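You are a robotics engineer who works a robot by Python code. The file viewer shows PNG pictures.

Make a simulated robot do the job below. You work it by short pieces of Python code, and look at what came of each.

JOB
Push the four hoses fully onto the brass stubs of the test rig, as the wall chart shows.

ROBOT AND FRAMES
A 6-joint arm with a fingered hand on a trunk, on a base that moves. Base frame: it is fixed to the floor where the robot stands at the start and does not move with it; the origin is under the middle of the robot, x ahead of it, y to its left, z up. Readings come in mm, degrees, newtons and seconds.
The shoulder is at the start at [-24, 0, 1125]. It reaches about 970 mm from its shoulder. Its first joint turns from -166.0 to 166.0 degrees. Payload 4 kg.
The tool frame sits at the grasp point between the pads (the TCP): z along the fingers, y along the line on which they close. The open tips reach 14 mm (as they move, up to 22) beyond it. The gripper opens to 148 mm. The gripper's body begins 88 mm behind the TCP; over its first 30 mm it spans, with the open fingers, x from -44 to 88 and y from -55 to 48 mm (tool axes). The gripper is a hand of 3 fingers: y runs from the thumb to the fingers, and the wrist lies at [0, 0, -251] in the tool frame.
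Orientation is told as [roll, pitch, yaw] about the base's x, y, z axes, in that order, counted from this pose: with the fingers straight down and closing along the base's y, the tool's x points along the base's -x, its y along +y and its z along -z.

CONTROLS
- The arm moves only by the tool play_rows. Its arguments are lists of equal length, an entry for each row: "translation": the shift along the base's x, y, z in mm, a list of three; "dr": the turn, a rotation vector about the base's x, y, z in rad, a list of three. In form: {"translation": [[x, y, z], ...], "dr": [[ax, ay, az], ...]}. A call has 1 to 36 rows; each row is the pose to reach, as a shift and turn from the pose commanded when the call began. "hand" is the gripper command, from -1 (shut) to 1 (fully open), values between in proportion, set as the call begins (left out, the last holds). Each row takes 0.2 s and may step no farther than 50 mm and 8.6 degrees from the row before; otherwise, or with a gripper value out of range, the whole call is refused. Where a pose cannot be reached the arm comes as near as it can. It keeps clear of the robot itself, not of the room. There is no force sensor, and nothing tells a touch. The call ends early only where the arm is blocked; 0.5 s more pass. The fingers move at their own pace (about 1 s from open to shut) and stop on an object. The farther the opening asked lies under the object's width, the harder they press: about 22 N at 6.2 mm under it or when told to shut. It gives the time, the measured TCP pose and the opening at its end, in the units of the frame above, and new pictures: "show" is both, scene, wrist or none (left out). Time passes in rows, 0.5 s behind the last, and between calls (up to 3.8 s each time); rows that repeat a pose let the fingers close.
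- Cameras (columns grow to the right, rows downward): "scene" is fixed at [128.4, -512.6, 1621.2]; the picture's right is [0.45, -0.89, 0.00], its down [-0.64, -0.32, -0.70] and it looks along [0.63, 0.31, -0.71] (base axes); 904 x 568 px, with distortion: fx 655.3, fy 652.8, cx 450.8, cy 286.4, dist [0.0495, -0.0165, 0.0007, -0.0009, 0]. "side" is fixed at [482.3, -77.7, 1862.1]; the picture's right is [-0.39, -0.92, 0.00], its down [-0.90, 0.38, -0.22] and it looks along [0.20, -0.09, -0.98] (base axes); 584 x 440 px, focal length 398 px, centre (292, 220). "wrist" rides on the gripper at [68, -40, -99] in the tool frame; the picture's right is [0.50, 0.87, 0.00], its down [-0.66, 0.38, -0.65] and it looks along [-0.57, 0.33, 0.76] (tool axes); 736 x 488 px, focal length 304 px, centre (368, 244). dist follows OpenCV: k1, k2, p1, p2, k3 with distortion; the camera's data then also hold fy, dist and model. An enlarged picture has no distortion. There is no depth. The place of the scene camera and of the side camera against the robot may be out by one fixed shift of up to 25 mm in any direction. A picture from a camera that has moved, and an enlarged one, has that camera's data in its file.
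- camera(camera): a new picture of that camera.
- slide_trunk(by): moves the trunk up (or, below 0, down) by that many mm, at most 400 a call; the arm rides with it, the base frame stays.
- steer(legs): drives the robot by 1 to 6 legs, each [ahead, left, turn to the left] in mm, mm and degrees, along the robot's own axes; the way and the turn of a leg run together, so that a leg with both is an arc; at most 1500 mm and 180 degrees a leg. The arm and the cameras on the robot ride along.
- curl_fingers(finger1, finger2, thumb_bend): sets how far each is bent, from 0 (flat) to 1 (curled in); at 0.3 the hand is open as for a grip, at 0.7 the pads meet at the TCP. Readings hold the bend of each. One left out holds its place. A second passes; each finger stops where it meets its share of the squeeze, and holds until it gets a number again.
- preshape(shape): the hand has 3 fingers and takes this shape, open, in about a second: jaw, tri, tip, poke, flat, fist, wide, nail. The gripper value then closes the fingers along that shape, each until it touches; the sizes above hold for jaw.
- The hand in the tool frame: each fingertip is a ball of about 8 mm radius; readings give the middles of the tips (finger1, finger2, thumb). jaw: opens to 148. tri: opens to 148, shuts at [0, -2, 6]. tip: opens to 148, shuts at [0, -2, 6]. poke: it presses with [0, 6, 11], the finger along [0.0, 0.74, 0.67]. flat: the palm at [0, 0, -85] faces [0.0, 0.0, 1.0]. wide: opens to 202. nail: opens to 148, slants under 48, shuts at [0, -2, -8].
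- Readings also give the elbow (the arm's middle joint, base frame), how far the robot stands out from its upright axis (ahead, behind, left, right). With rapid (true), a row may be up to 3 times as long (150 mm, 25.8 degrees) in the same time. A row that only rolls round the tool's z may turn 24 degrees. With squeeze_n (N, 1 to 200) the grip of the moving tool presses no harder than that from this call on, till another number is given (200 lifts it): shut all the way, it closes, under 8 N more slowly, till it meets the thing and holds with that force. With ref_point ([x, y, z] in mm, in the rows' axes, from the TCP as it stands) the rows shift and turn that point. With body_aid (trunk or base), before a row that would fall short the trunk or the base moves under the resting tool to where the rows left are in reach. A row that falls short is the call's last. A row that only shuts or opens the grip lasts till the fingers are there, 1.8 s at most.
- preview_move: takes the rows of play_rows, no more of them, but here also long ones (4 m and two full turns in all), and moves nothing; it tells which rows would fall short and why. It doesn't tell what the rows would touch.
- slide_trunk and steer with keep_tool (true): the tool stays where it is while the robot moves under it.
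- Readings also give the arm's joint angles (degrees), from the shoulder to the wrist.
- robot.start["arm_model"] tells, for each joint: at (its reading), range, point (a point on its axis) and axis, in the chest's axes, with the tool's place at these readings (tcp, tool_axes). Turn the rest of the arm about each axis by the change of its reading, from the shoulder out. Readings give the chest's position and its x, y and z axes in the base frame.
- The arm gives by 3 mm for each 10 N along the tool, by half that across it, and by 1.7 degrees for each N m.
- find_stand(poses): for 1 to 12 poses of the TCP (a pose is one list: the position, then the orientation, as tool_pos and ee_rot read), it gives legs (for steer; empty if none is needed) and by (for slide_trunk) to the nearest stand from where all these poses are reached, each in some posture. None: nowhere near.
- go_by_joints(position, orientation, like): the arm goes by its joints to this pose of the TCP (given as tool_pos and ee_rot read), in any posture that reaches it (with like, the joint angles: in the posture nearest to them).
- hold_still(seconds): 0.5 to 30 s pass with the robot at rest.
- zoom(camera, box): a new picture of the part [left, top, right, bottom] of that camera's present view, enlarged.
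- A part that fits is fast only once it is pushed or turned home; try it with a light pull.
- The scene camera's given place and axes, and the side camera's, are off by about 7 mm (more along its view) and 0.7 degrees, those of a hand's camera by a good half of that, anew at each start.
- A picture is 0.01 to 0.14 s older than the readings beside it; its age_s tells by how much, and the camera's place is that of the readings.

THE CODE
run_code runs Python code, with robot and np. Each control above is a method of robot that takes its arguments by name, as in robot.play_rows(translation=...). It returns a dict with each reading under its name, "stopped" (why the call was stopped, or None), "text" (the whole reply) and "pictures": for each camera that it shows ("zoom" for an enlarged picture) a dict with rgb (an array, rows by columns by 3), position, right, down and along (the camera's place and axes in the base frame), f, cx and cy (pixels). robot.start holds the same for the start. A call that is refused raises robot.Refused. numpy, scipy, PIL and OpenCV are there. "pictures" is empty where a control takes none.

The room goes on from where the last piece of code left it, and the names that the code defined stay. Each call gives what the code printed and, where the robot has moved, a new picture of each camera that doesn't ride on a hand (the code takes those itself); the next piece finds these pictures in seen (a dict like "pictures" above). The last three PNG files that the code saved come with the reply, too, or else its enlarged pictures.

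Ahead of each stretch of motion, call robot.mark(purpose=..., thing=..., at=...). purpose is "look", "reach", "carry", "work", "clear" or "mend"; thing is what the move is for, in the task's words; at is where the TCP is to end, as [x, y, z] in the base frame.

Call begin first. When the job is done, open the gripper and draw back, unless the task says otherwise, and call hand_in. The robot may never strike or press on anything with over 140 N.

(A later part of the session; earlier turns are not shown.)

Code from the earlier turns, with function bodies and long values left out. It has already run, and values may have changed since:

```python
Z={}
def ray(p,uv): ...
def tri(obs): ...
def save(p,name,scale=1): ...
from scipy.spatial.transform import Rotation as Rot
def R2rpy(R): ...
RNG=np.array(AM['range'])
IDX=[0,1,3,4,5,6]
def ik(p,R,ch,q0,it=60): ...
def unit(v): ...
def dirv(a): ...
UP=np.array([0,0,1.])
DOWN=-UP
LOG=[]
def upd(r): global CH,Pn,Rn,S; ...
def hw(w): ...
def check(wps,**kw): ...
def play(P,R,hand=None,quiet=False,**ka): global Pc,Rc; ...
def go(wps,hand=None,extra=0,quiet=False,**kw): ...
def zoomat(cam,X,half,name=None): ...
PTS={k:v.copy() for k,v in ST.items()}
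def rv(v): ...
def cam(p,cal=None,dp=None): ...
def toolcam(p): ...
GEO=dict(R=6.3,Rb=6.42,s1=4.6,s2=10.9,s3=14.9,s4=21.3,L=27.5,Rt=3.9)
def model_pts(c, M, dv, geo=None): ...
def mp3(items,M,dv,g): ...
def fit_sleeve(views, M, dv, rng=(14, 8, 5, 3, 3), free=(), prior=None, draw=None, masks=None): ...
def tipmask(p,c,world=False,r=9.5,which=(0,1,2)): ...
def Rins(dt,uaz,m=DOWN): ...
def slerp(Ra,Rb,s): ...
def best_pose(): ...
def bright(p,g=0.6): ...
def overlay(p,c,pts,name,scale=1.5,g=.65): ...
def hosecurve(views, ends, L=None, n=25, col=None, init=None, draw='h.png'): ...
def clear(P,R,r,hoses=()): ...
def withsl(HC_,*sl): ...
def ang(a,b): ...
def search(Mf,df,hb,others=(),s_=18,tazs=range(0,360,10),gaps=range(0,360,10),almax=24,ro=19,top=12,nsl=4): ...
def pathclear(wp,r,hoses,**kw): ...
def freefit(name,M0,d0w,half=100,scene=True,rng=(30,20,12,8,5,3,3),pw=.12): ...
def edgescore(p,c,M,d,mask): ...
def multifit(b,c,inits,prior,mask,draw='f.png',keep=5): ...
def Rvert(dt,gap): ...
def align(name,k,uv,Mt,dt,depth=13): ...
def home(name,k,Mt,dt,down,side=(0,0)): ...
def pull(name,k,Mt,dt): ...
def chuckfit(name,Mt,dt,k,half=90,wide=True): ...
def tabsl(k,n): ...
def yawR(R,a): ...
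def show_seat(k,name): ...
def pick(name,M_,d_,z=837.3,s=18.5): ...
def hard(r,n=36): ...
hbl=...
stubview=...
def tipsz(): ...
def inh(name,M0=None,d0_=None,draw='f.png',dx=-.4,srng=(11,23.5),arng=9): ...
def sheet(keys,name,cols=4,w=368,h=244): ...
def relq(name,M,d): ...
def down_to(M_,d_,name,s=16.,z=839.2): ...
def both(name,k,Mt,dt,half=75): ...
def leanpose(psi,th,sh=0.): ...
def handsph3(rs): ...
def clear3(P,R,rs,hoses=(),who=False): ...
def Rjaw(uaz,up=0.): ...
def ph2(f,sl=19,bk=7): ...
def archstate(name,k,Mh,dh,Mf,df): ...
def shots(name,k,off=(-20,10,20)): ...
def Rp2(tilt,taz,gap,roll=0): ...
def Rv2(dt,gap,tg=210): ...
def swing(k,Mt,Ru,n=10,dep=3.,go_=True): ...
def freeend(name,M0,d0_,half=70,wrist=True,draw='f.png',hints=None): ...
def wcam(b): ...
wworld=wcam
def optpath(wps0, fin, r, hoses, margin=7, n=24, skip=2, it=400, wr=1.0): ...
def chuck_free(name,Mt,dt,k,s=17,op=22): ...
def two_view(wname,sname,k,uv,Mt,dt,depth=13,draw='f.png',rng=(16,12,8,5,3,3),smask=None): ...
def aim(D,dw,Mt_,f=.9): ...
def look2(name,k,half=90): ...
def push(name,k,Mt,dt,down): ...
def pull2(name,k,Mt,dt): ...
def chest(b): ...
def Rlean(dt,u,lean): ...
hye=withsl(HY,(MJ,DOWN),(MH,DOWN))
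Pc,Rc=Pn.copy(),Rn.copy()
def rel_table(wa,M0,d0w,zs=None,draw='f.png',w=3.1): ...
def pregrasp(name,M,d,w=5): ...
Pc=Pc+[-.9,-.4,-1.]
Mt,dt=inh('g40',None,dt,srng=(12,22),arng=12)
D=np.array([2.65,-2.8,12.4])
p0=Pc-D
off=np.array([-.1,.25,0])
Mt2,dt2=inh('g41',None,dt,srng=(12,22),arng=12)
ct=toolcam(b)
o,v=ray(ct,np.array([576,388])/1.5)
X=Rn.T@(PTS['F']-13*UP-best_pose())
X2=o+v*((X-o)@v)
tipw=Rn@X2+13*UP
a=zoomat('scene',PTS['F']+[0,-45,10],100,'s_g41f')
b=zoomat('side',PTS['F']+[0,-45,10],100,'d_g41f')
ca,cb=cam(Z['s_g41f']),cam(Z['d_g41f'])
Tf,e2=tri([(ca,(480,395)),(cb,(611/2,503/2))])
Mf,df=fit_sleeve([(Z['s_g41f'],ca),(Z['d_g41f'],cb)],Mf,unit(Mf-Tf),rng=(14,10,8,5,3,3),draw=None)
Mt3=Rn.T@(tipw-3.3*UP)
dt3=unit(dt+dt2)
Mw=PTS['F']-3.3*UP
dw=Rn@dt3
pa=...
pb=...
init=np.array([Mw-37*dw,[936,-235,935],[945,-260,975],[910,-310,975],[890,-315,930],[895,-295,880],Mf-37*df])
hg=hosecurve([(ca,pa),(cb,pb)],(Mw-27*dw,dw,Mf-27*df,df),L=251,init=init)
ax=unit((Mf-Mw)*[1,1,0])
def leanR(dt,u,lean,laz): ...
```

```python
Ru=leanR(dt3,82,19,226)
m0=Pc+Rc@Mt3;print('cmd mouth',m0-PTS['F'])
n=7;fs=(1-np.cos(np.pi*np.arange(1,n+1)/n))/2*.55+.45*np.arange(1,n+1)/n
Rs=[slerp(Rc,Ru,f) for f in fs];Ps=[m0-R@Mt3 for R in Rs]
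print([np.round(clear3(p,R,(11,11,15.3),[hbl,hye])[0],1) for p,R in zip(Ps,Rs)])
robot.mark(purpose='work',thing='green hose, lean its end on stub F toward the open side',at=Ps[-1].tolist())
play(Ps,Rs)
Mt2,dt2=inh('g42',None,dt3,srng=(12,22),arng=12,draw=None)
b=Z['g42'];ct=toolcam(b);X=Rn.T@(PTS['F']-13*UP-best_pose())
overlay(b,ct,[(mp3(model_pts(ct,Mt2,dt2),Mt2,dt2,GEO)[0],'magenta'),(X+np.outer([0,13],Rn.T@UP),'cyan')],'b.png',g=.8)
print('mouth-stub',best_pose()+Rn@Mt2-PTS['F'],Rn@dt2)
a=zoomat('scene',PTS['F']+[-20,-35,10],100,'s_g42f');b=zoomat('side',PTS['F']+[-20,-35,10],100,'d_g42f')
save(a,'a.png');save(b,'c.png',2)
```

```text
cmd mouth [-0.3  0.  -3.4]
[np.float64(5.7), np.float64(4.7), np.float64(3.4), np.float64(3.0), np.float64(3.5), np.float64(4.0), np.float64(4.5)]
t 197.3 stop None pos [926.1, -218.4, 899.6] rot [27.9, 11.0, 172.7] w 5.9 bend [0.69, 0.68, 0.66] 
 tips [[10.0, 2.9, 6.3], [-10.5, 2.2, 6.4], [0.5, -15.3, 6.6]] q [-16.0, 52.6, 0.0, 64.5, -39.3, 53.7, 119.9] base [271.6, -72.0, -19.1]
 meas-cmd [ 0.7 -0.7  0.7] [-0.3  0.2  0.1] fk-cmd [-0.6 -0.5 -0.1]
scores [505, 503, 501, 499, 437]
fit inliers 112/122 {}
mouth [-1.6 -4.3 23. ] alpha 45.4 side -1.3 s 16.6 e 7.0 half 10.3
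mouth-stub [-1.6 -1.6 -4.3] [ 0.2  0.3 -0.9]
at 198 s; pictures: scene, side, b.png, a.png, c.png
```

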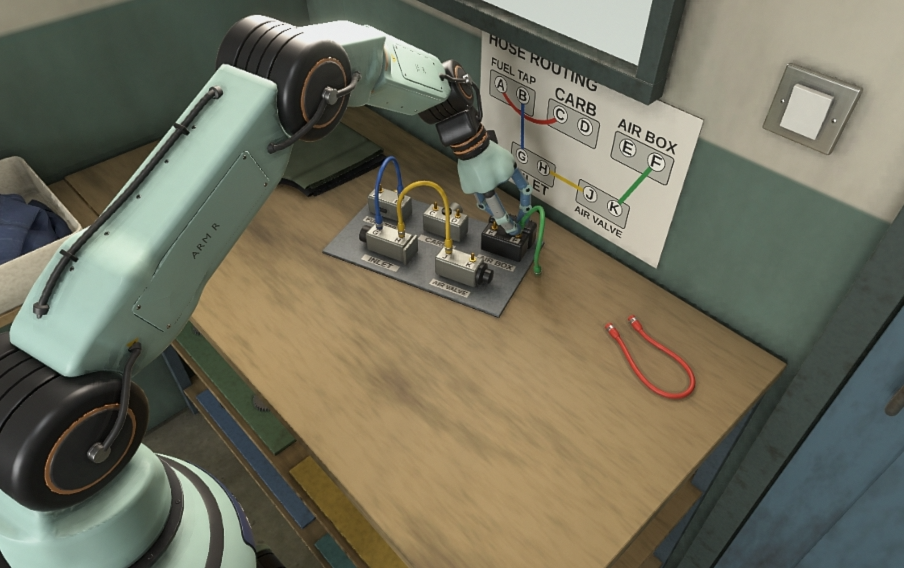

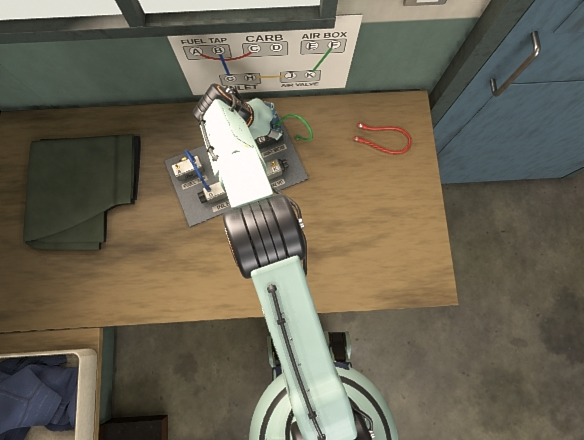

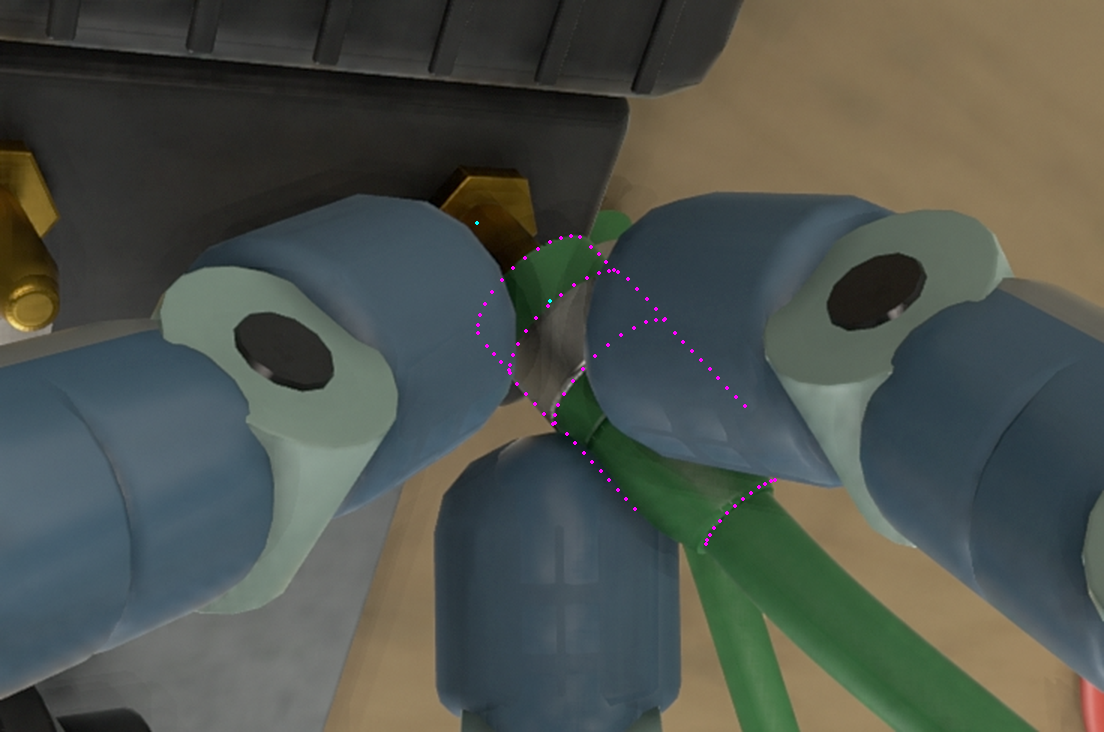

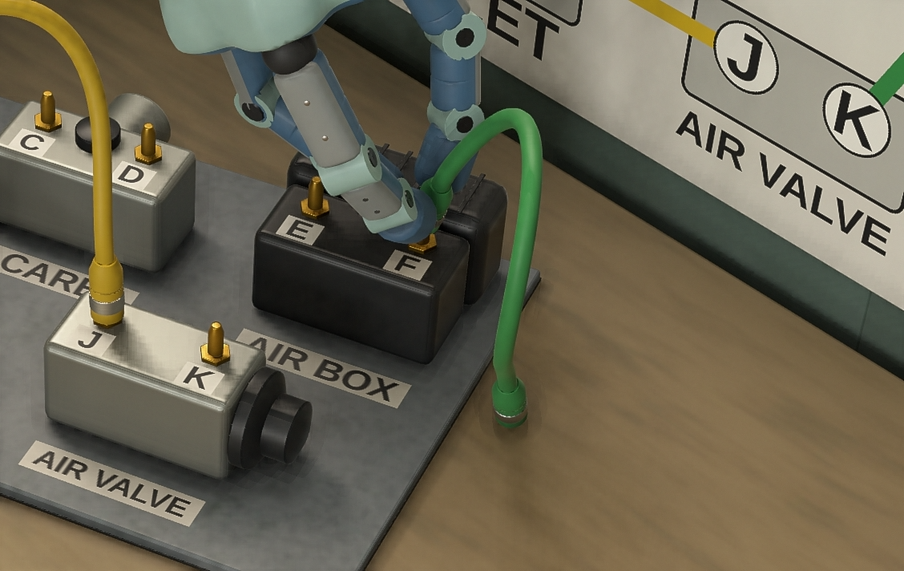

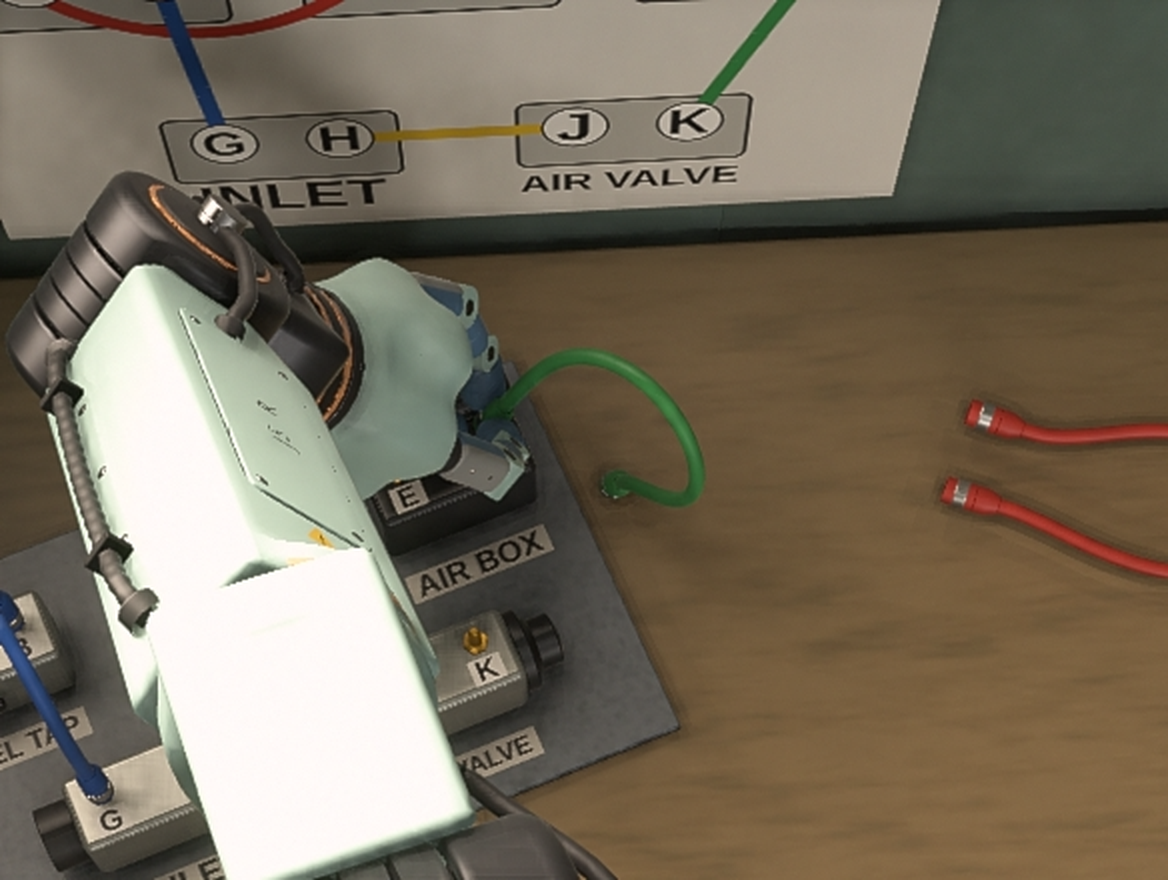

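```python
for l in LOG[-52:-14]:
    print(l['time'],l['tool_pos'],l['ee_rot'],l['gripper_width'],l['bend'])
```

```text
97.4 [608.9, -101.3, 838.0] [-52.1, 0.1, 128.1] 20.4 [0.65, 0.65, 0.66]
98.4 [607.2, -102.0, 838.6] [-52.1, 0.1, 128.1] 9.2 [0.66, 0.67, 0.66]
100.0 [608.2, -100.3, 866.5] [-52.1, 0.1, 128.0] 10.0 [0.66, 0.66, 0.66]
104.6 [847.7, -126.0, 920.3] [39.3, 4.4, 146.6] 7.8 [0.69, 0.69, 0.66]
108.0 [698.0, -125.5, 850.9] [-51.9, 0.3, 167.9] 16.7 [0.65, 0.65, 0.66]
109.0 [696.1, -123.4, 838.8] [-52.1, 0.2, 168.2] 16.8 [0.65, 0.65, 0.66]
110.3 [696.2, -123.3, 838.8] [-52.1, 0.3, 168.1] 12.8 [0.67, 0.68, 0.66]
110.7 [696.1, -124.6, 839.9] [-52.1, 0.2, 168.1] 12.8 [0.67, 0.68, 0.66]
112.0 [696.3, -124.6, 840.1] [-52.1, 0.3, 168.1] 11.1 [0.66, 0.66, 0.66]
114.5 [696.7, -123.0, 872.6] [-52.1, 0.3, 168.1] 16.1 [0.67, 0.7, 0.66]
115.0 [696.7, -122.9, 872.4] [-52.1, 0.3, 168.1] 16.1 [0.67, 0.69, 0.66]
116.4 [696.4, -125.3, 849.1] [-52.1, 0.2, 168.1] 17.4 [0.65, 0.65, 0.66]
117.9 [689.4, -127.3, 838.7] [-52.1, 0.3, 168.1] 14.7 [0.66, 0.66, 0.66]
118.9 [689.5, -127.2, 838.7] [-52.1, 0.3, 168.1] 9.8 [0.67, 0.66, 0.66]
120.7 [689.1, -127.2, 864.7] [-52.1, 0.3, 168.1] 9.5 [0.67, 0.66, 0.66]
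125.4 [845.2, -127.9, 913.4] [43.5, 0.7, 148.8] 8.2 [0.68, 0.68, 0.66]
129.0 [719.4, -141.1, 849.3] [-52.0, -0.1, 168.3] 18.6 [0.65, 0.65, 0.65]
130.5 [721.1, -140.9, 838.0] [-51.9, -0.1, 168.3] 14.3 [0.66, 0.66, 0.66]
132.0 [721.1, -140.8, 837.7] [-51.9, -0.1, 168.3] 10.1 [0.66, 0.66, 0.66]
133.2 [721.6, -142.2, 845.5] [-51.9, -0.1, 168.3] 10.0 [0.67, 0.68, 0.66]
134.5 [721.6, -142.1, 845.5] [-51.9, -0.1, 168.3] 10.1 [0.66, 0.68, 0.66]
136.4 [717.2, -150.1, 889.6] [-19.9, -3.4, 161.4] 8.5 [0.68, 0.66, 0.66]
140.7 [845.5, -128.2, 910.8] [47.2, 1.7, 148.3] 8.0 [0.68, 0.66, 0.66]
143.6 [845.6, -123.4, 894.5] [47.2, 1.8, 148.4] 8.2 [0.68, 0.69, 0.66]
147.3 [849.8, -119.8, 887.9] [47.8, -4.5, 148.5] 6.4 [0.69, 0.69, 0.66]
151.5 [837.0, -131.4, 912.4] [25.6, 20.2, -164.6] 6.9 [0.69, 0.69, 0.66]
152.9 [822.4, -130.4, 894.7] [25.6, 20.2, -164.6] 26.8 [0.63, 0.63, 0.63]
153.3 [823.2, -129.6, 892.8] [25.6, 20.2, -164.5] 26.8 [0.63, 0.63, 0.63]
154.9 [823.2, -129.7, 892.9] [25.6, 20.2, -164.6] 10.7 [0.68, 0.69, 0.67]
157.6 [837.0, -138.1, 900.2] [-6.9, -11.8, -159.4] 10.4 [0.68, 0.69, 0.67]
159.3 [838.9, -138.1, 893.7] [-6.9, -11.8, -159.4] 10.6 [0.68, 0.7, 0.68]
161.0 [838.6, -137.8, 887.7] [-6.9, -11.7, -159.4] 11.5 [0.69, 0.7, 0.68]
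161.9 [839.0, -137.7, 888.6] [-7.0, -12.0, -159.2] 11.6 [0.68, 0.7, 0.67]
164.6 [787.2, -99.4, 870.9] [32.7, -3.9, -128.0] 45.8 [0.57, 0.58, 0.57]
166.1 [801.6, -114.9, 857.3] [32.7, -3.9, -128.0] 21.0 [0.63, 0.63, 0.64]
167.6 [801.3, -114.8, 857.8] [32.7, -3.9, -128.0] 1.6 [0.68, 0.68, 0.7]
169.8 [836.1, -44.8, 914.4] [18.2, -5.0, -147.6] 1.2 [0.68, 0.69, 0.7]
171.5 [836.0, -44.1, 910.5] [17.0, 0.6, -147.7] 1.7 [0.68, 0.68, 0.69]
at 198 s; pictures: none, as the robot has not moved
```

```python
p=Pc.copy();w=unit(Rc@[0,-.25,-1]+.15*UP)
Ps=[p,p+w*2,p+w*8,p+w*16,p+w*23,p+w*26]
print([np.round(clear(x,Rc,21,[hbl,hye]),1).tolist() for x in Ps])
robot.mark(purpose='clear',thing='green hose end on stub F',at=Ps[-1].tolist())
play(Ps,[Rc]*len(Ps),hand=hw(26),squeeze_n=14)
shots('g43','F',off=(-20,-30,10))
```

```text
[[1.2, 118.1, 34.7], [1.6, 118.2, 34.9], [4.5, 118.9, 35.1], [9.6, 118.9, 34.2], [13.2, 117.0, 33.9], [15.2, 116.3, 34.0]]
t 199.8 stop None pos [923.7, -202.9, 918.4] rot [27.9, 11.0, 172.7] w 26.4 bend [0.63, 0.63, 0.63] 
 tips [[18.4, 10.4, 6.2], [-18.1, 10.5, 6.4], [-0.1, -20.7, 5.8]] q [-17.4, 50.4, 0.0, 65.4, -38.8, 55.5, 120.1] base [271.7, -72.0, -19.1]
 meas-cmd [-0.4 -1.  -1.1] [-0.3  0.2  0.1] fk-cmd [-1.1 -1.4 -0. ]
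at 200 s; pictures: scene, side, a.png, c.png, b.png
```

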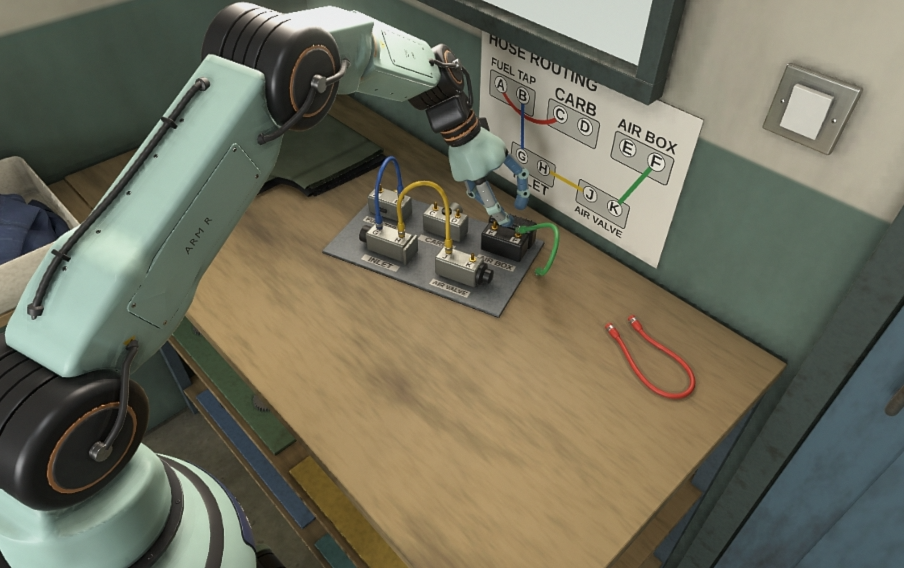

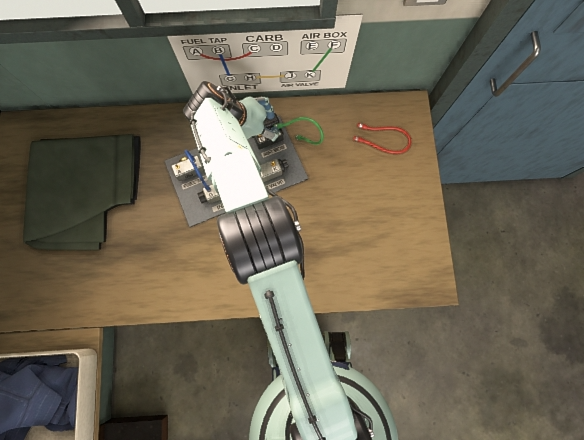

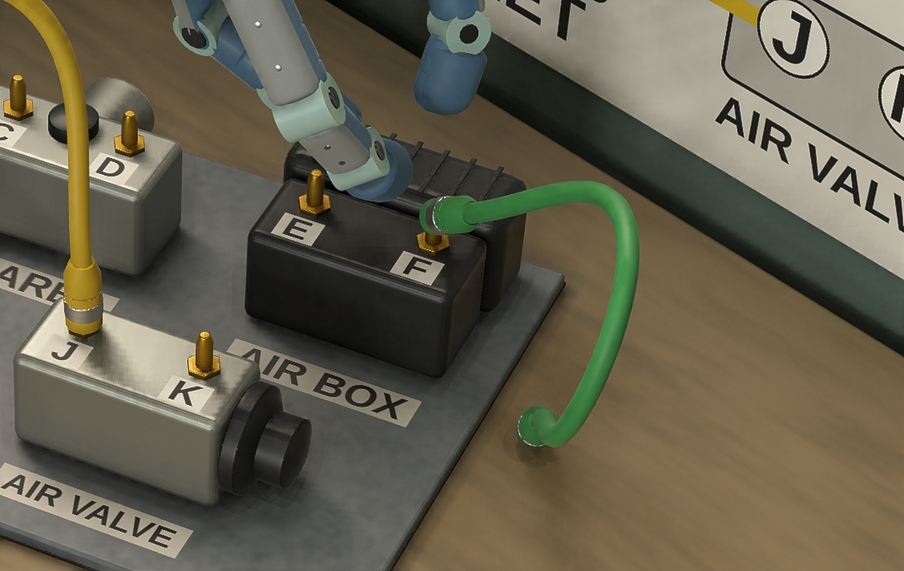

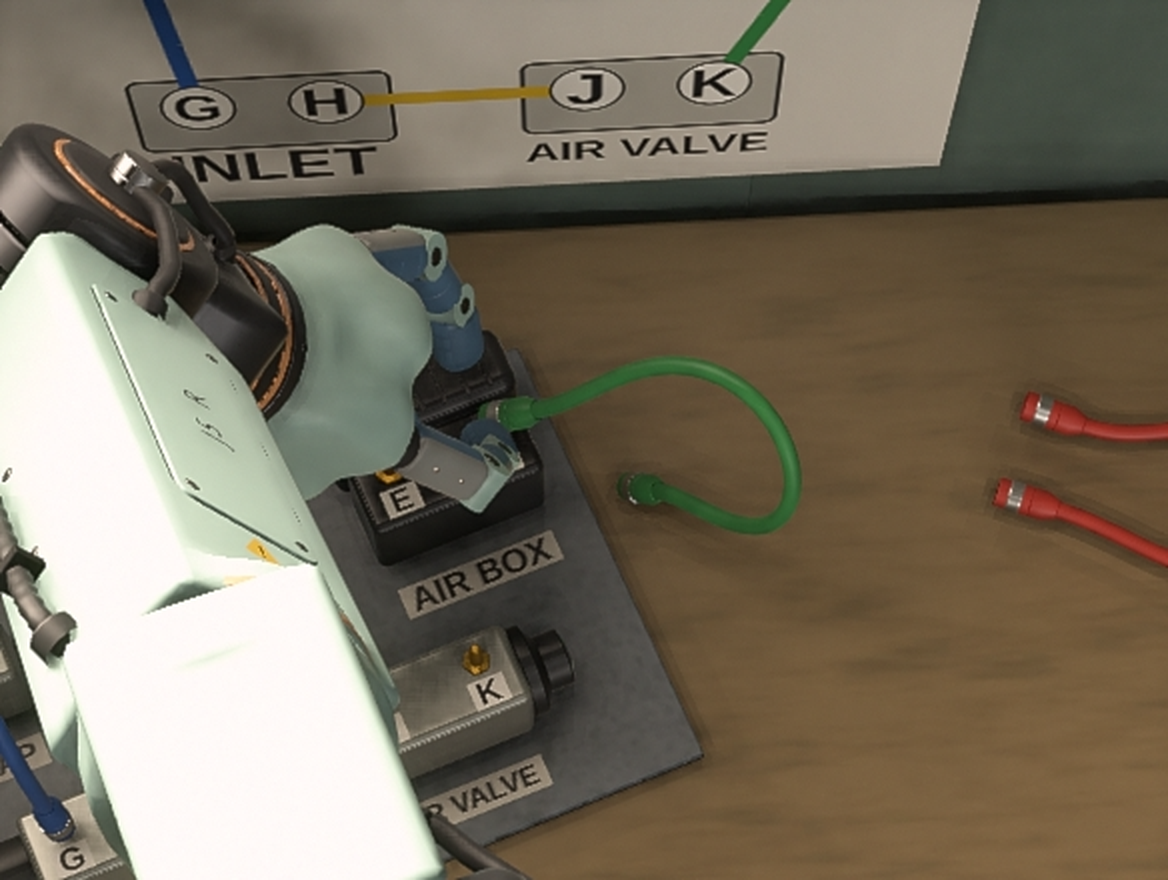

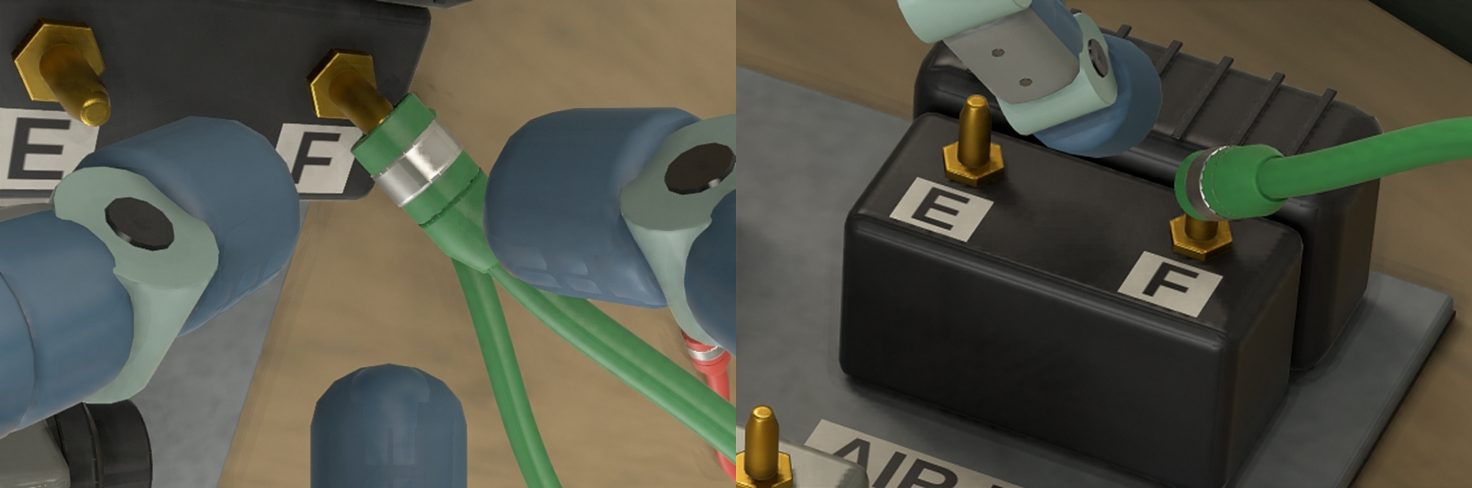

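```python
w=Z['wg43'];cw=wworld(w);ct=toolcam(w);q=Z['s_g43s'];ca,cb=cam(Z['s_g43f']),cam(Z['d_g43f'])
d0=-(np.cos(np.radians(49))*UP+np.sin(np.radians(49))*dirv(240))
Mh,dh=fit_sleeve([(bright(w),cw),(q,cam(q))],PTS['F']+[0,0,-1.5],d0,rng=(20,14,10,8,5,3,3),masks=[tipmask(w,ct,which=(0,1,2),r=9),None])
print(Mh-PTS['F'],'tilt',ang(dh,DOWN),'az',np.degrees(np.arctan2(-dh[1],-dh[0]))%360)
Mf,e1=tri([(ca,(533,426)),(cb,(625/2,487/2))]);Tf,e2=tri([(ca,(548,432)),(cb,(661/2,492/2))]);print(Mf,Tf,e1,e2)
Mf,df=fit_sleeve([(Z['s_g43f'],ca),(Z['d_g43f'],cb)],Mf,unit(Mf-Tf),rng=(14,10,8,5,3,3),draw='b.png');print(Mf,df.round(2).tolist())
pa=np.array([(480,212),(510,205),(545,195),(580,191),(610,200),(626,230),(625,280),(612,335),(595,385),(573,425),(558,437)],float)
pb=np.array([(545,407),(575,397),(610,380),(650,367),(690,367),(730,382),(765,412),(788,455),(790,495),(770,520),(740,524),(705,512),(675,497)],float)/2
init=np.array([Mh-37*dh,[905,-270,920],[900,-310,940],[870,-350,915],[860,-345,880],[880,-315,860],Mf-37*df])
hg=hosecurve([(ca,pa),(cb,pb)],(Mh-27*dh,dh,Mf-27*df,df),L=251,init=init);print(hg[::3].round(0))
```

```text
fit inliers 108/149 {}
[-0.9 -0.2 -2.2] tilt 49.73176226267439 az 235.47453169653267
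[ 904.3 -274.5  823.5] [ 890.1 -284.5  837.8] [0.6, 0.6] [0.2, 0.2]
fit inliers 138/157 {}
[ 903.9 -275.9  823.7] [0.63, 0.3, -0.71]
len 251 cost 2.3
[[ 916. -241.  897.]
 [ 909. -261.  916.]
 [ 897. -285.  937.]
 [ 879. -302.  948.]
 [ 859. -311.  947.]
 [ 843. -314.  936.]
 [ 837. -313.  919.]
 [ 837. -309.  901.]
 [ 846. -301.  882.]
 [ 868. -291.  860.]]
at 200 s; pictures: b.png
```

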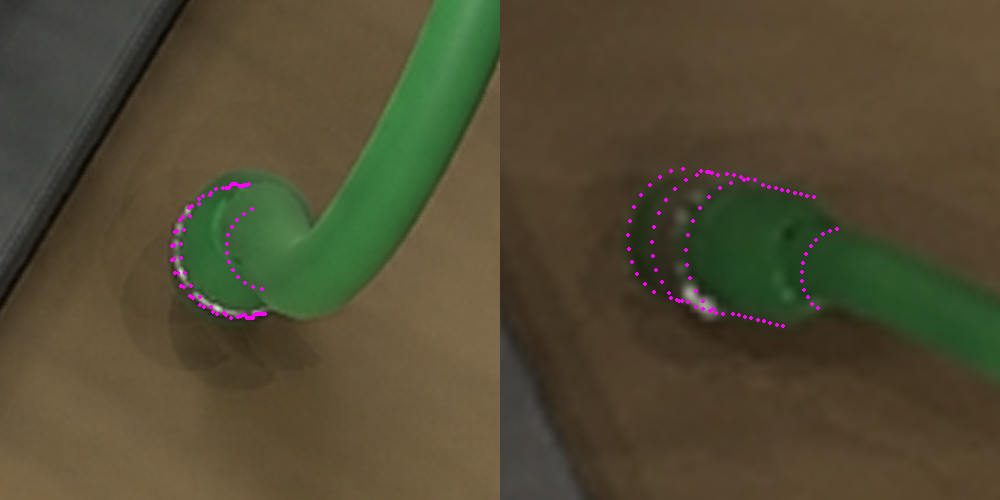

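```python
print(RNG[IDX].tolist())
hgs=withsl(hg,(Mf,df));q0=np.array(S['joint angles'],float)
for tilt,taz,gap in[(30,230,240),(30,235,240),(32,235,245),(30,225,250),(32,222,260),(30,240,235),(28,235,240)]:
    R=Rp2(tilt,taz,gap,0);P=Mh-15*dh-R@[0,0,6];q,e=ik(P,R,CH,q0);dtt=R.T@dh
    s='%s al %.0f dir %.0f clear %s q %s'%((tilt,taz,gap),ang(R[:,2],dh),np.degrees(np.arctan2(-dtt[1],-dtt[0])),np.round(clear(P,R,14,[hgs[2:],hye]),1),q[IDX].round(0))
    Mtt=R.T@(Mh-P)
    for g in (250,265):
        Ru=Rvert(dtt,g);pu=PTS['F']-12*UP-Ru@Mtt;qq,e=ik(pu,Ru,CH,q0);s+='\n     up %d %s %.1f %s'%(g,qq[IDX].round(0),e,np.round(clear(pu,Ru,12,[hye]),1))
    print(s)
```

```text
[[-164.0, 164.0], [-84.0, 118.0], [2.0, 147.0], [-164.0, 164.0], [-115.0, 115.0], [-172.0, 172.0]]
(30, 230, 240) al 20 dir 89 clear [ 5.8  2.8 96.7] q [ 6. 53. 65. 38. 53. 71.]
     up 250 [-13.  67.  32. -22.  79. 109.] 0.1 [-1.4 67.6]
     up 265 [-13.  60.  47. -24.  67.  98.] 0.0 [-0.8 59.9]
(30, 235, 240) al 20 dir 95 clear [ 5.9  1.8 97. ] q [ 6. 55. 60. 37. 57. 74.]
     up 250 [-12.  72.  22. -20.  85. 106.] 0.1 [-1.4 71.2]
     up 265 [-13.  62.  42. -23.  71.  97.] 0.0 [-0.7 63. ]
(32, 235, 245) al 18 dir 101 clear [ 6.2 -1.1 98.8] q [ 7. 55. 61. 39. 58. 66.]
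     up 250 [-12.  78.   9. -18.  93. 103.] 2.8 [-1.2 75.5]
     up 265 [-12.  64.  37. -20.  75.  94.] 0.1 [-0.6 68. ]
(30, 225, 250) al 21 dir 95 clear [ 5.2  4.2 88.5] q [ 5. 51. 68. 39. 49. 57.]
     up 250 [-13.  75.  15. -21.  89. 106.] 0.1 [-1.4 71.1]
     up 265 [-13.  63.  41. -24.  72.  97.] 0.0 [-0.8 62.2]
(32, 222, 260) al 20 dir 101 clear [ 5.   3.3 80.4] q [ 6. 50. 71. 44. 46. 41.]
     up 250 [-12.  74.  17. -19.  90. 105.] 43.3 [-1.4 75.1]
     up 265 [-13.  65.  36. -22.  76.  95.] 0.2 [-0.7 66.4]
(30, 240, 235) al 20 dir 94 clear [ 5.9  1.8 95. ] q [ 6. 57. 56. 35. 62. 83.]
     up 250 [-12.  72.  22. -21.  85. 107.] 0.1 [-1.4 70.9]
     up 265 [-13.  62.  42. -23.  71.  97.] 0.0 [-0.8 62.6]
(28, 235, 240) al 22 dir 95 clear [ 5.5  5.2 96.9] q [ 5. 55. 60. 34. 57. 76.]
     up 250 [-13.  77.  13. -22.  90. 106.] 0.2 [-1.5 70.2]
     up 265 [-13.  63.  42. -25.  72.  98.] 0.0 [-0.9 60.9]
at 200 s; pictures: none, as the robot has not moved
```

```python
Rk=Rp2(30,228,243,0);pk=Mh-15.3*dh-Rk@[0,0,6];print(pk,ang(Rk[:,2],dh),np.round(clear(pk,Rk,21,[withsl(hg,(Mh,dh),(Mf,df)),hye]),1))
hall=withsl(hg,(Mf,df),(Mh,dh))
w0=[(Pc*.6+pk*.4+[0,5,12],slerp(Rc,Rk,.45)),(pk+Rk@[0,-7,-12],slerp(Rc,Rk,.9))]
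wp=optpath(w0,[(pk,Rk)],21,[hall,hye],margin=5)
for p_,R_ in wp:print(p_,R2rpy(R_))
check(wp,vmax=22,wmax=7);pathclear(wp,21,[hall,hye],vmax=22,wmax=7)
```

```text
[ 919.3 -236.   894.1] 20.27475151633993 [ 7.9  3.3 93.9]
cost 16.579486005109136 16.17627893324721
[ 922.2 -210.5  921.4] [  2.   12.4 163.4]
[ 917.3 -234.8  907.9] [-23.4   9.6 154.7]
[ 919.3 -236.   894.1] [-28.9   8.5 153. ]
rows 10 min [-16.6  45.9  65.6 -35.8  45.6  66.4   0. ] max [  5.6  52.1  68.8  38.6  54.3 118.6   0. ] end [ 5.6 52.1 66.  38.6 51.5 66.4  0. ] maxstep [ 3.4  1.9  1.  10.8  3.   8.2  0. ]
[[16 18 21 24 27 27 25 22 14  8]
 [22 22 21 19 17 12  8  5  4  3]
 [37 42 51 61 66 72 80 88 92 94]]
at 200 s; pictures: none, as the robot has not moved
```

```python
robot.mark(purpose='reach',thing='green hose end on stub F',at=pk.tolist())
go(wp,vmax=22,wmax=7,extra=1)
Mt,dt=freefit('g44',Mh,dh,half=90,rng=(16,12,8,5,3,3))
```

```text
t 202.3 stop None pos [919.4, -236.4, 894.2] rot [-28.8, 8.3, 153.1] w 26.4 bend [0.63, 0.63, 0.63] 
 tips [[18.4, 10.4, 6.2], [-18.1, 10.5, 6.4], [-0.1, -20.7, 5.8]] q [5.7, 52.2, 0.0, 65.9, 38.5, 51.7, 66.3] base [271.7, -72.0, -19.1]
 meas-cmd [ 0.1 -0.4  0.1] [0.  0.2 0.1] fk-cmd [-0.9 -1.3 -1.1]
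fit inliers 72/83 {}
tool M [ 0.1 -5.9 20.2] d [0.01, -0.34, 0.94] world [ 927.7 -224.7  878.9] [0.43, 0.62, -0.65] at tips [-0.  -0.8  6. ] s 15.1
at 202 s; pictures: scene, side, f.png, a.png
```

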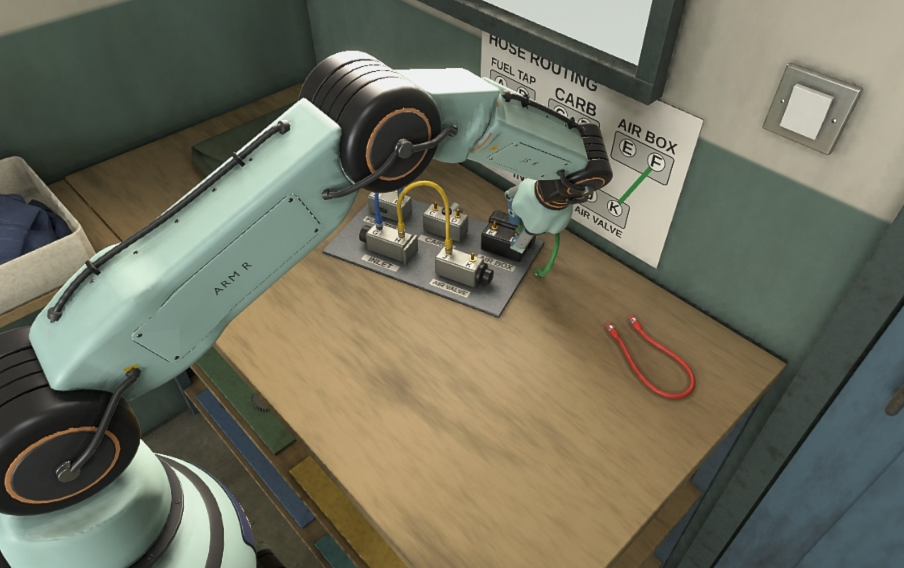

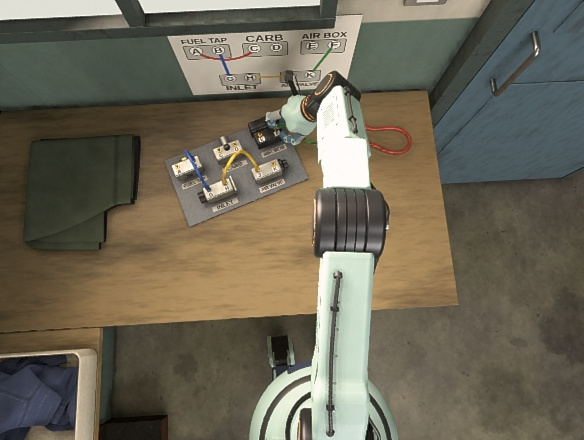

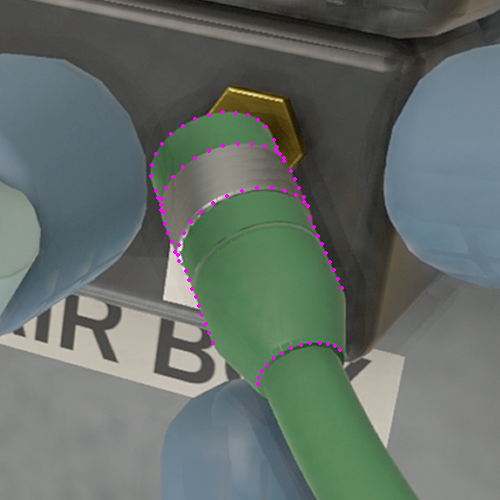

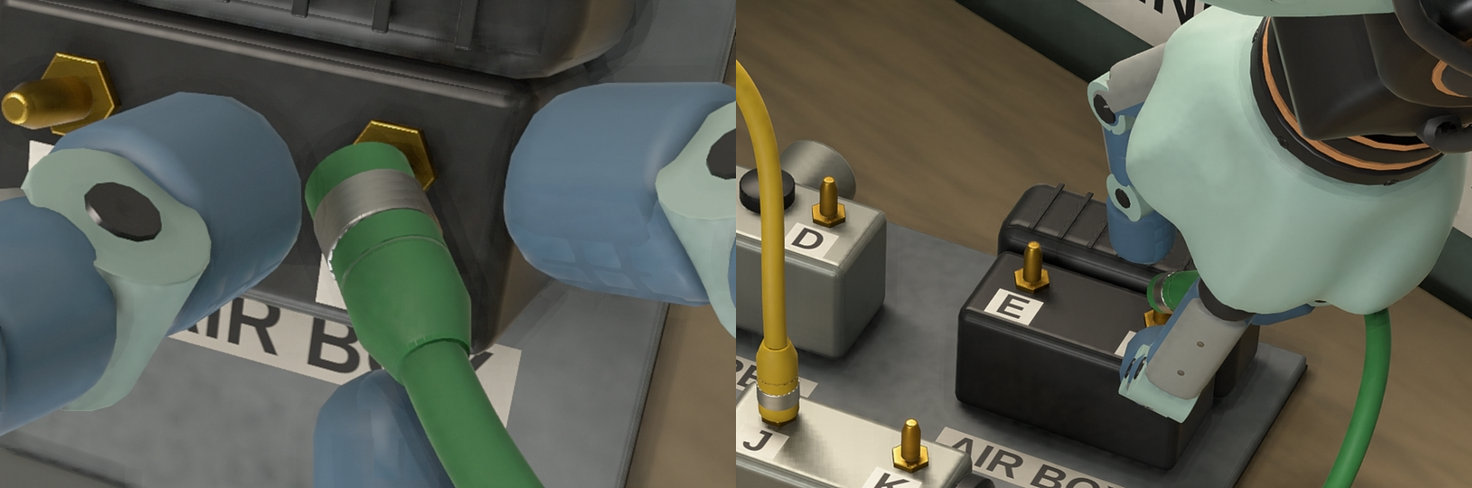

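```python
p=Pc+Rn@[0,-1.1,0]
play([p]*3,[Rc]*3,hand=-1,squeeze_n=14)
Mt,dt=chuckfit('g45',Mt+[0,1.1,0],dt,'F')
```

```text
t 203.4 stop None pos [918.3, -234.1, 893.1] rot [-28.7, 8.3, 153.2] w 7.8 bend [0.67, 0.68, 0.68] 
 tips [[11.5, 6.4, 6.1], [-10.7, 4.9, 6.4], [-0.1, -11.2, 7.1]] q [5.5, 52.1, 0.0, 66.0, 38.5, 51.6, 66.4] base [271.6, -72.0, -19.1]
 meas-cmd [-1.4  1.  -1.6] [-0.1  0.3  0.2] fk-cmd [-0.6  0.2 -0.9]
scores [554, 554, 553, 553, 363]
fit inliers 43/47 {}
M [ 0.5 -4.1 20.1] d [0.031, -0.307, 0.951] world dir [0.444, 0.589, -0.675] s 14.3 mouth-stub [-1.7  0.1 -3.3]
at 203 s; pictures: scene, side, f.png, a.png
```

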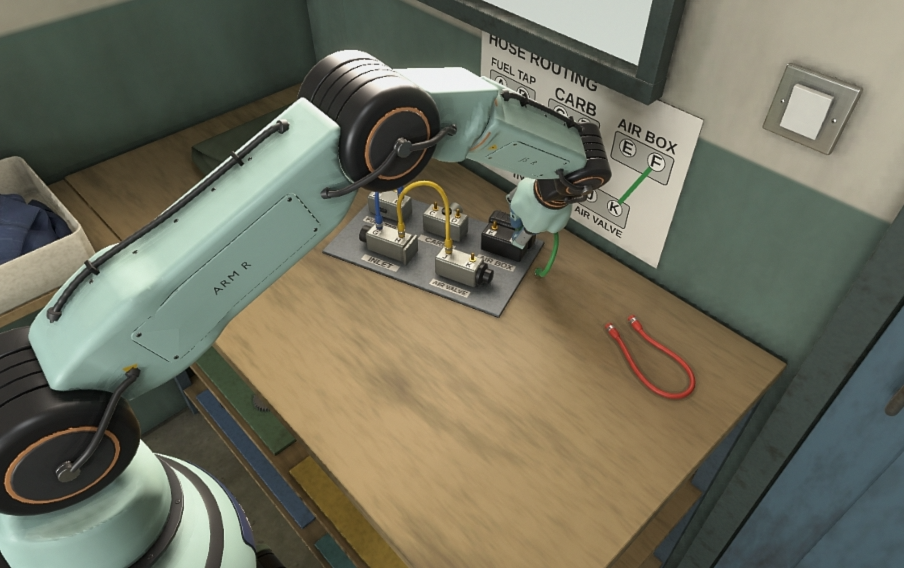

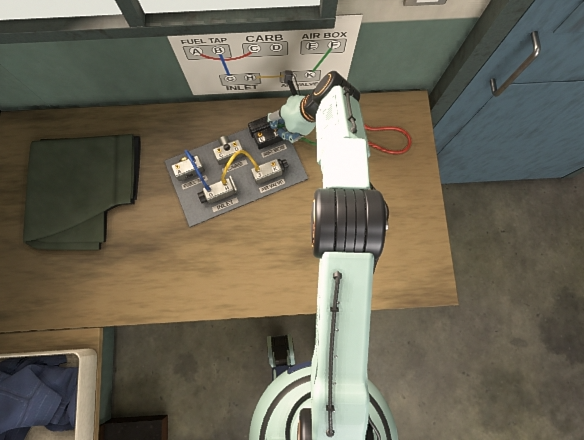

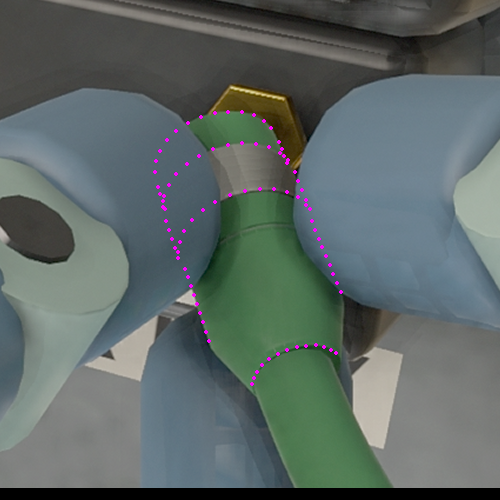

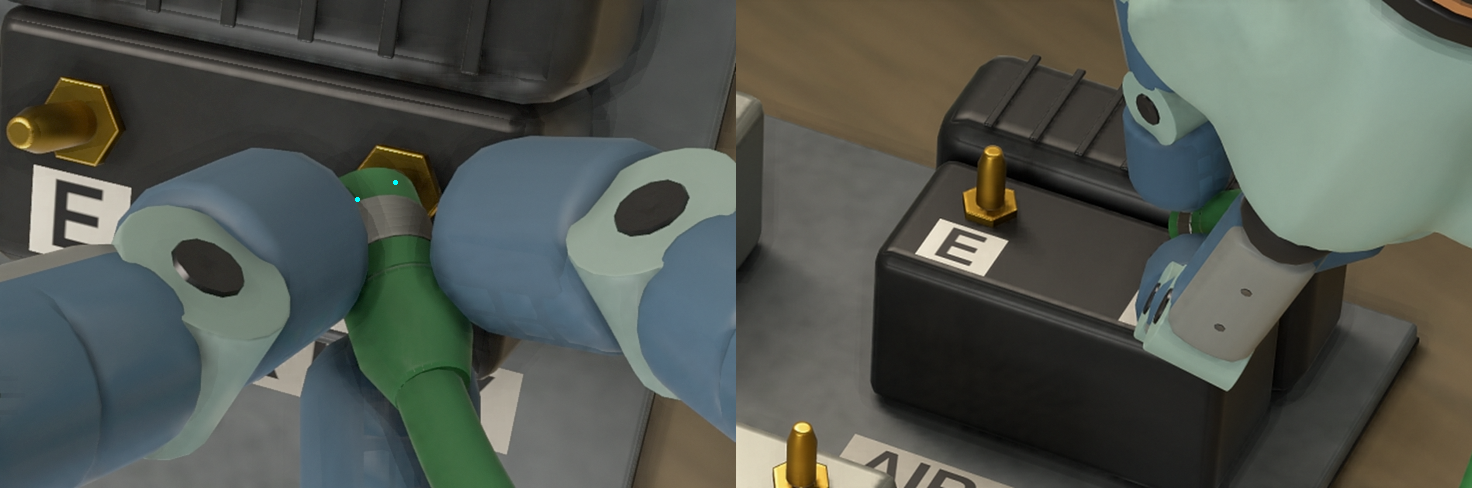

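```python
Ru=Rvert(dt,266);pe=swing('F',Mt+.7*dt,Ru,n=11,go_=False)
robot.mark(purpose='work',thing='green hose end on stub F, set upright',at=pe.tolist())
swing('F',Mt+.7*dt,Ru,n=11)
Mt,dt=chuckfit('g46',Mt,dt,'F')
```

```text
[ 920.2 -234.7  895.2] [ 5. 52.  0. 65. 35. 52. 69.] 0.0 [  5.2 201.9]
[ 920.9 -233.9  896. ] [ 3. 52.  0. 64. 30. 52. 72.] 0.0 [  5.1 198.2]
[ 921.9 -232.9  896.8] [ 2. 52.  0. 62. 24. 53. 76.] 0.0 [  5.  193.7]
[ 923.  -231.6  897.7] [-0. 53.  0. 60. 16. 54. 80.] 0.0 [  4.7 188.4]
[ 924.1 -230.1  898.4] [-2. 53.  0. 57.  9. 56. 84.] 0.0 [  4.4 182.6]
[ 925.3 -228.5  899. ] [-4. 54.  0. 54.  2. 59. 88.] 0.0 [  4.1 176.8]
[ 926.4 -226.8  899.4] [-6. 56.  0. 51. -5. 62. 90.] 0.0 [  3.9 171.3]
[ 927.4 -225.1  899.6] [ -8.  57.   0.  48. -10.  65.  92.] 0.0 [  3.7 165.6]
[ 928.2 -223.7  899.6] [-10.  59.   0.  46. -15.  67.  93.] 0.0 [  3.5 159.1]
[ 928.8 -222.5  899.5] [-11.  60.   0.  44. -18.  70.  94.] 0.0 [  3.4 153.8]
[ 929.2 -221.7  899.4] [-12.  61.   0.  42. -21.  71.  94.] 0.0 [  3.4 150.1]
t 206.1 stop None pos [929.6, -222.5, 898.1] rot [17.9, -1.9, 175.3] w 9.3 bend [0.68, 0.69, 0.67] 
 tips [[9.9, 6.2, 5.8], [-9.8, 5.1, 5.4], [-0.6, -11.4, 4.6]] q [-12.1, 61.5, 0.0, 42.0, -20.7, 71.4, 94.4] base [271.6, -72.0, -19.1]
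 meas-cmd [ 0.4 -0.8 -1.3] [-0.   0.1 -0.1] fk-cmd [-0.5 -1.4 -1.3]
scores [449, 448, 443, 443, 443]
fit inliers 40/46 {}
M [-0.5 -4.2 19.2] d [0.001, -0.304, 0.953] world dir [-0.033, -0.001, -0.999] s 14.6 mouth-stub [-1.  -0.6 -2.7]
at 206 s; pictures: scene, side, f.png, a.png
```

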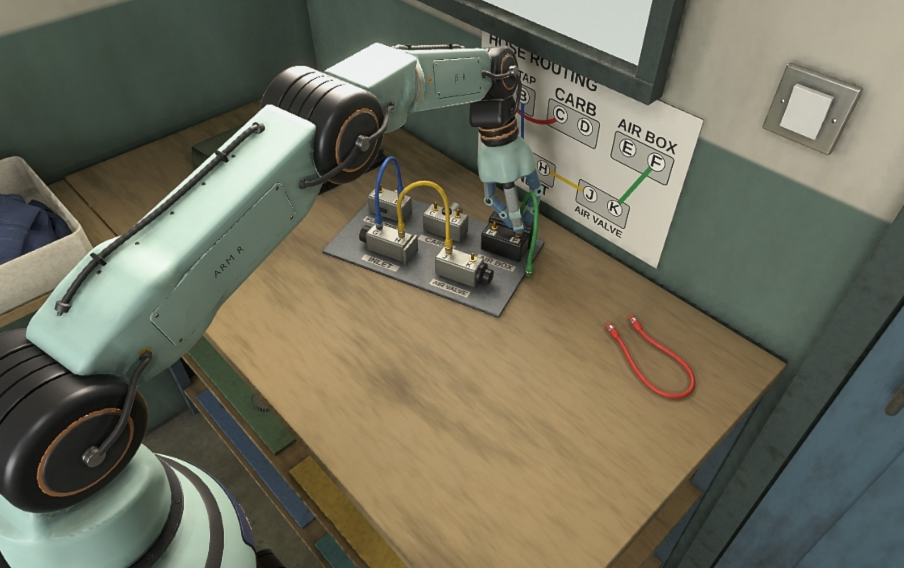

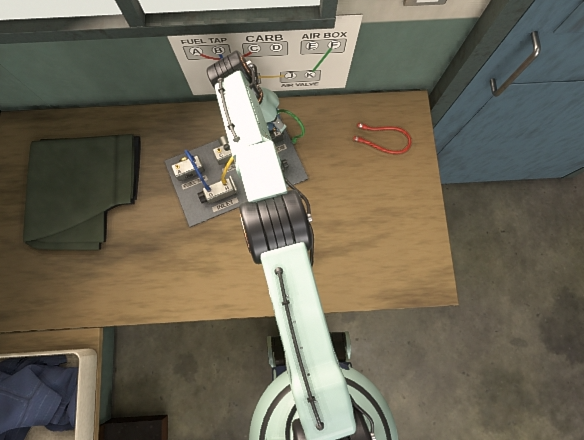

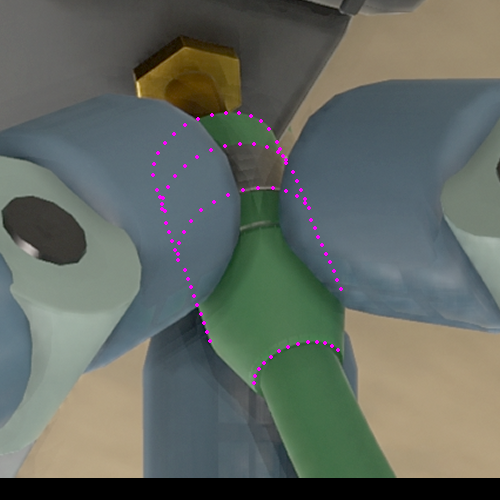

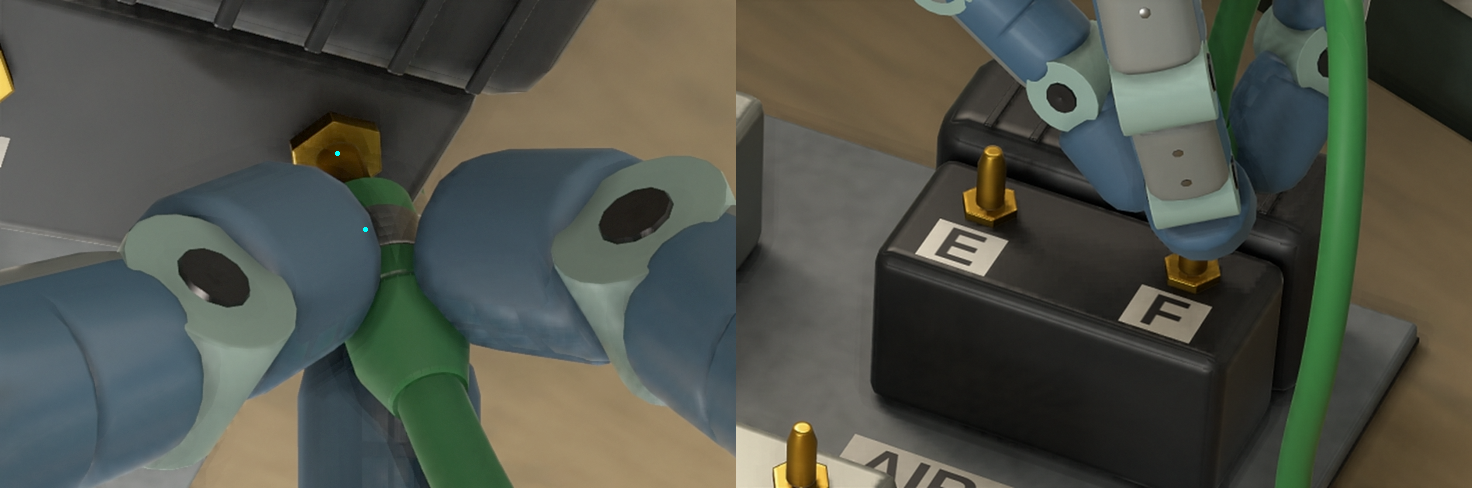

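```python
p=Pc.copy();sv=np.array([.6,.5,0])
robot.mark(purpose='work',thing='green hose, push home on stub F',at=(p-18*UP).tolist())
play([p+sv*.5,p+sv-UP*1.5,p+sv-UP*4,p+sv-UP*6.5,p+sv-UP*8.5],[Rc]*5,hand=-1,squeeze_n=200)
Mt,dt=chuckfit('g47',Mt,dt,'F',wide=False)
```

```text
t 207.4 stop None pos [930.3, -222.4, 893.0] rot [18.0, -1.8, 175.2] w 9.6 bend [0.69, 0.69, 0.68] 
 tips [[9.6, 6.3, 5.0], [-8.8, 4.9, 4.5], [-0.6, -9.3, 3.6]] q [-12.2, 62.1, 0.0, 41.8, -20.8, 71.1, 94.7] base [271.6, -72.0, -19.1]
 meas-cmd [ 0.5 -1.2  2.1] [-0.1  0.  -0.2] fk-cmd [-0.1 -0.3  1.5]
scores [411, 410, 410, 410, 355]
fit inliers 38/40 {}
M [-0.6 -3.1 18.1] d [-0.033, -0.284, 0.958] world dir [-0.066, -0.02, -0.998] s 14.3 mouth-stub [-0.3 -0.5 -6.7]
at 207 s; pictures: scene, side, f.png, a.png
```

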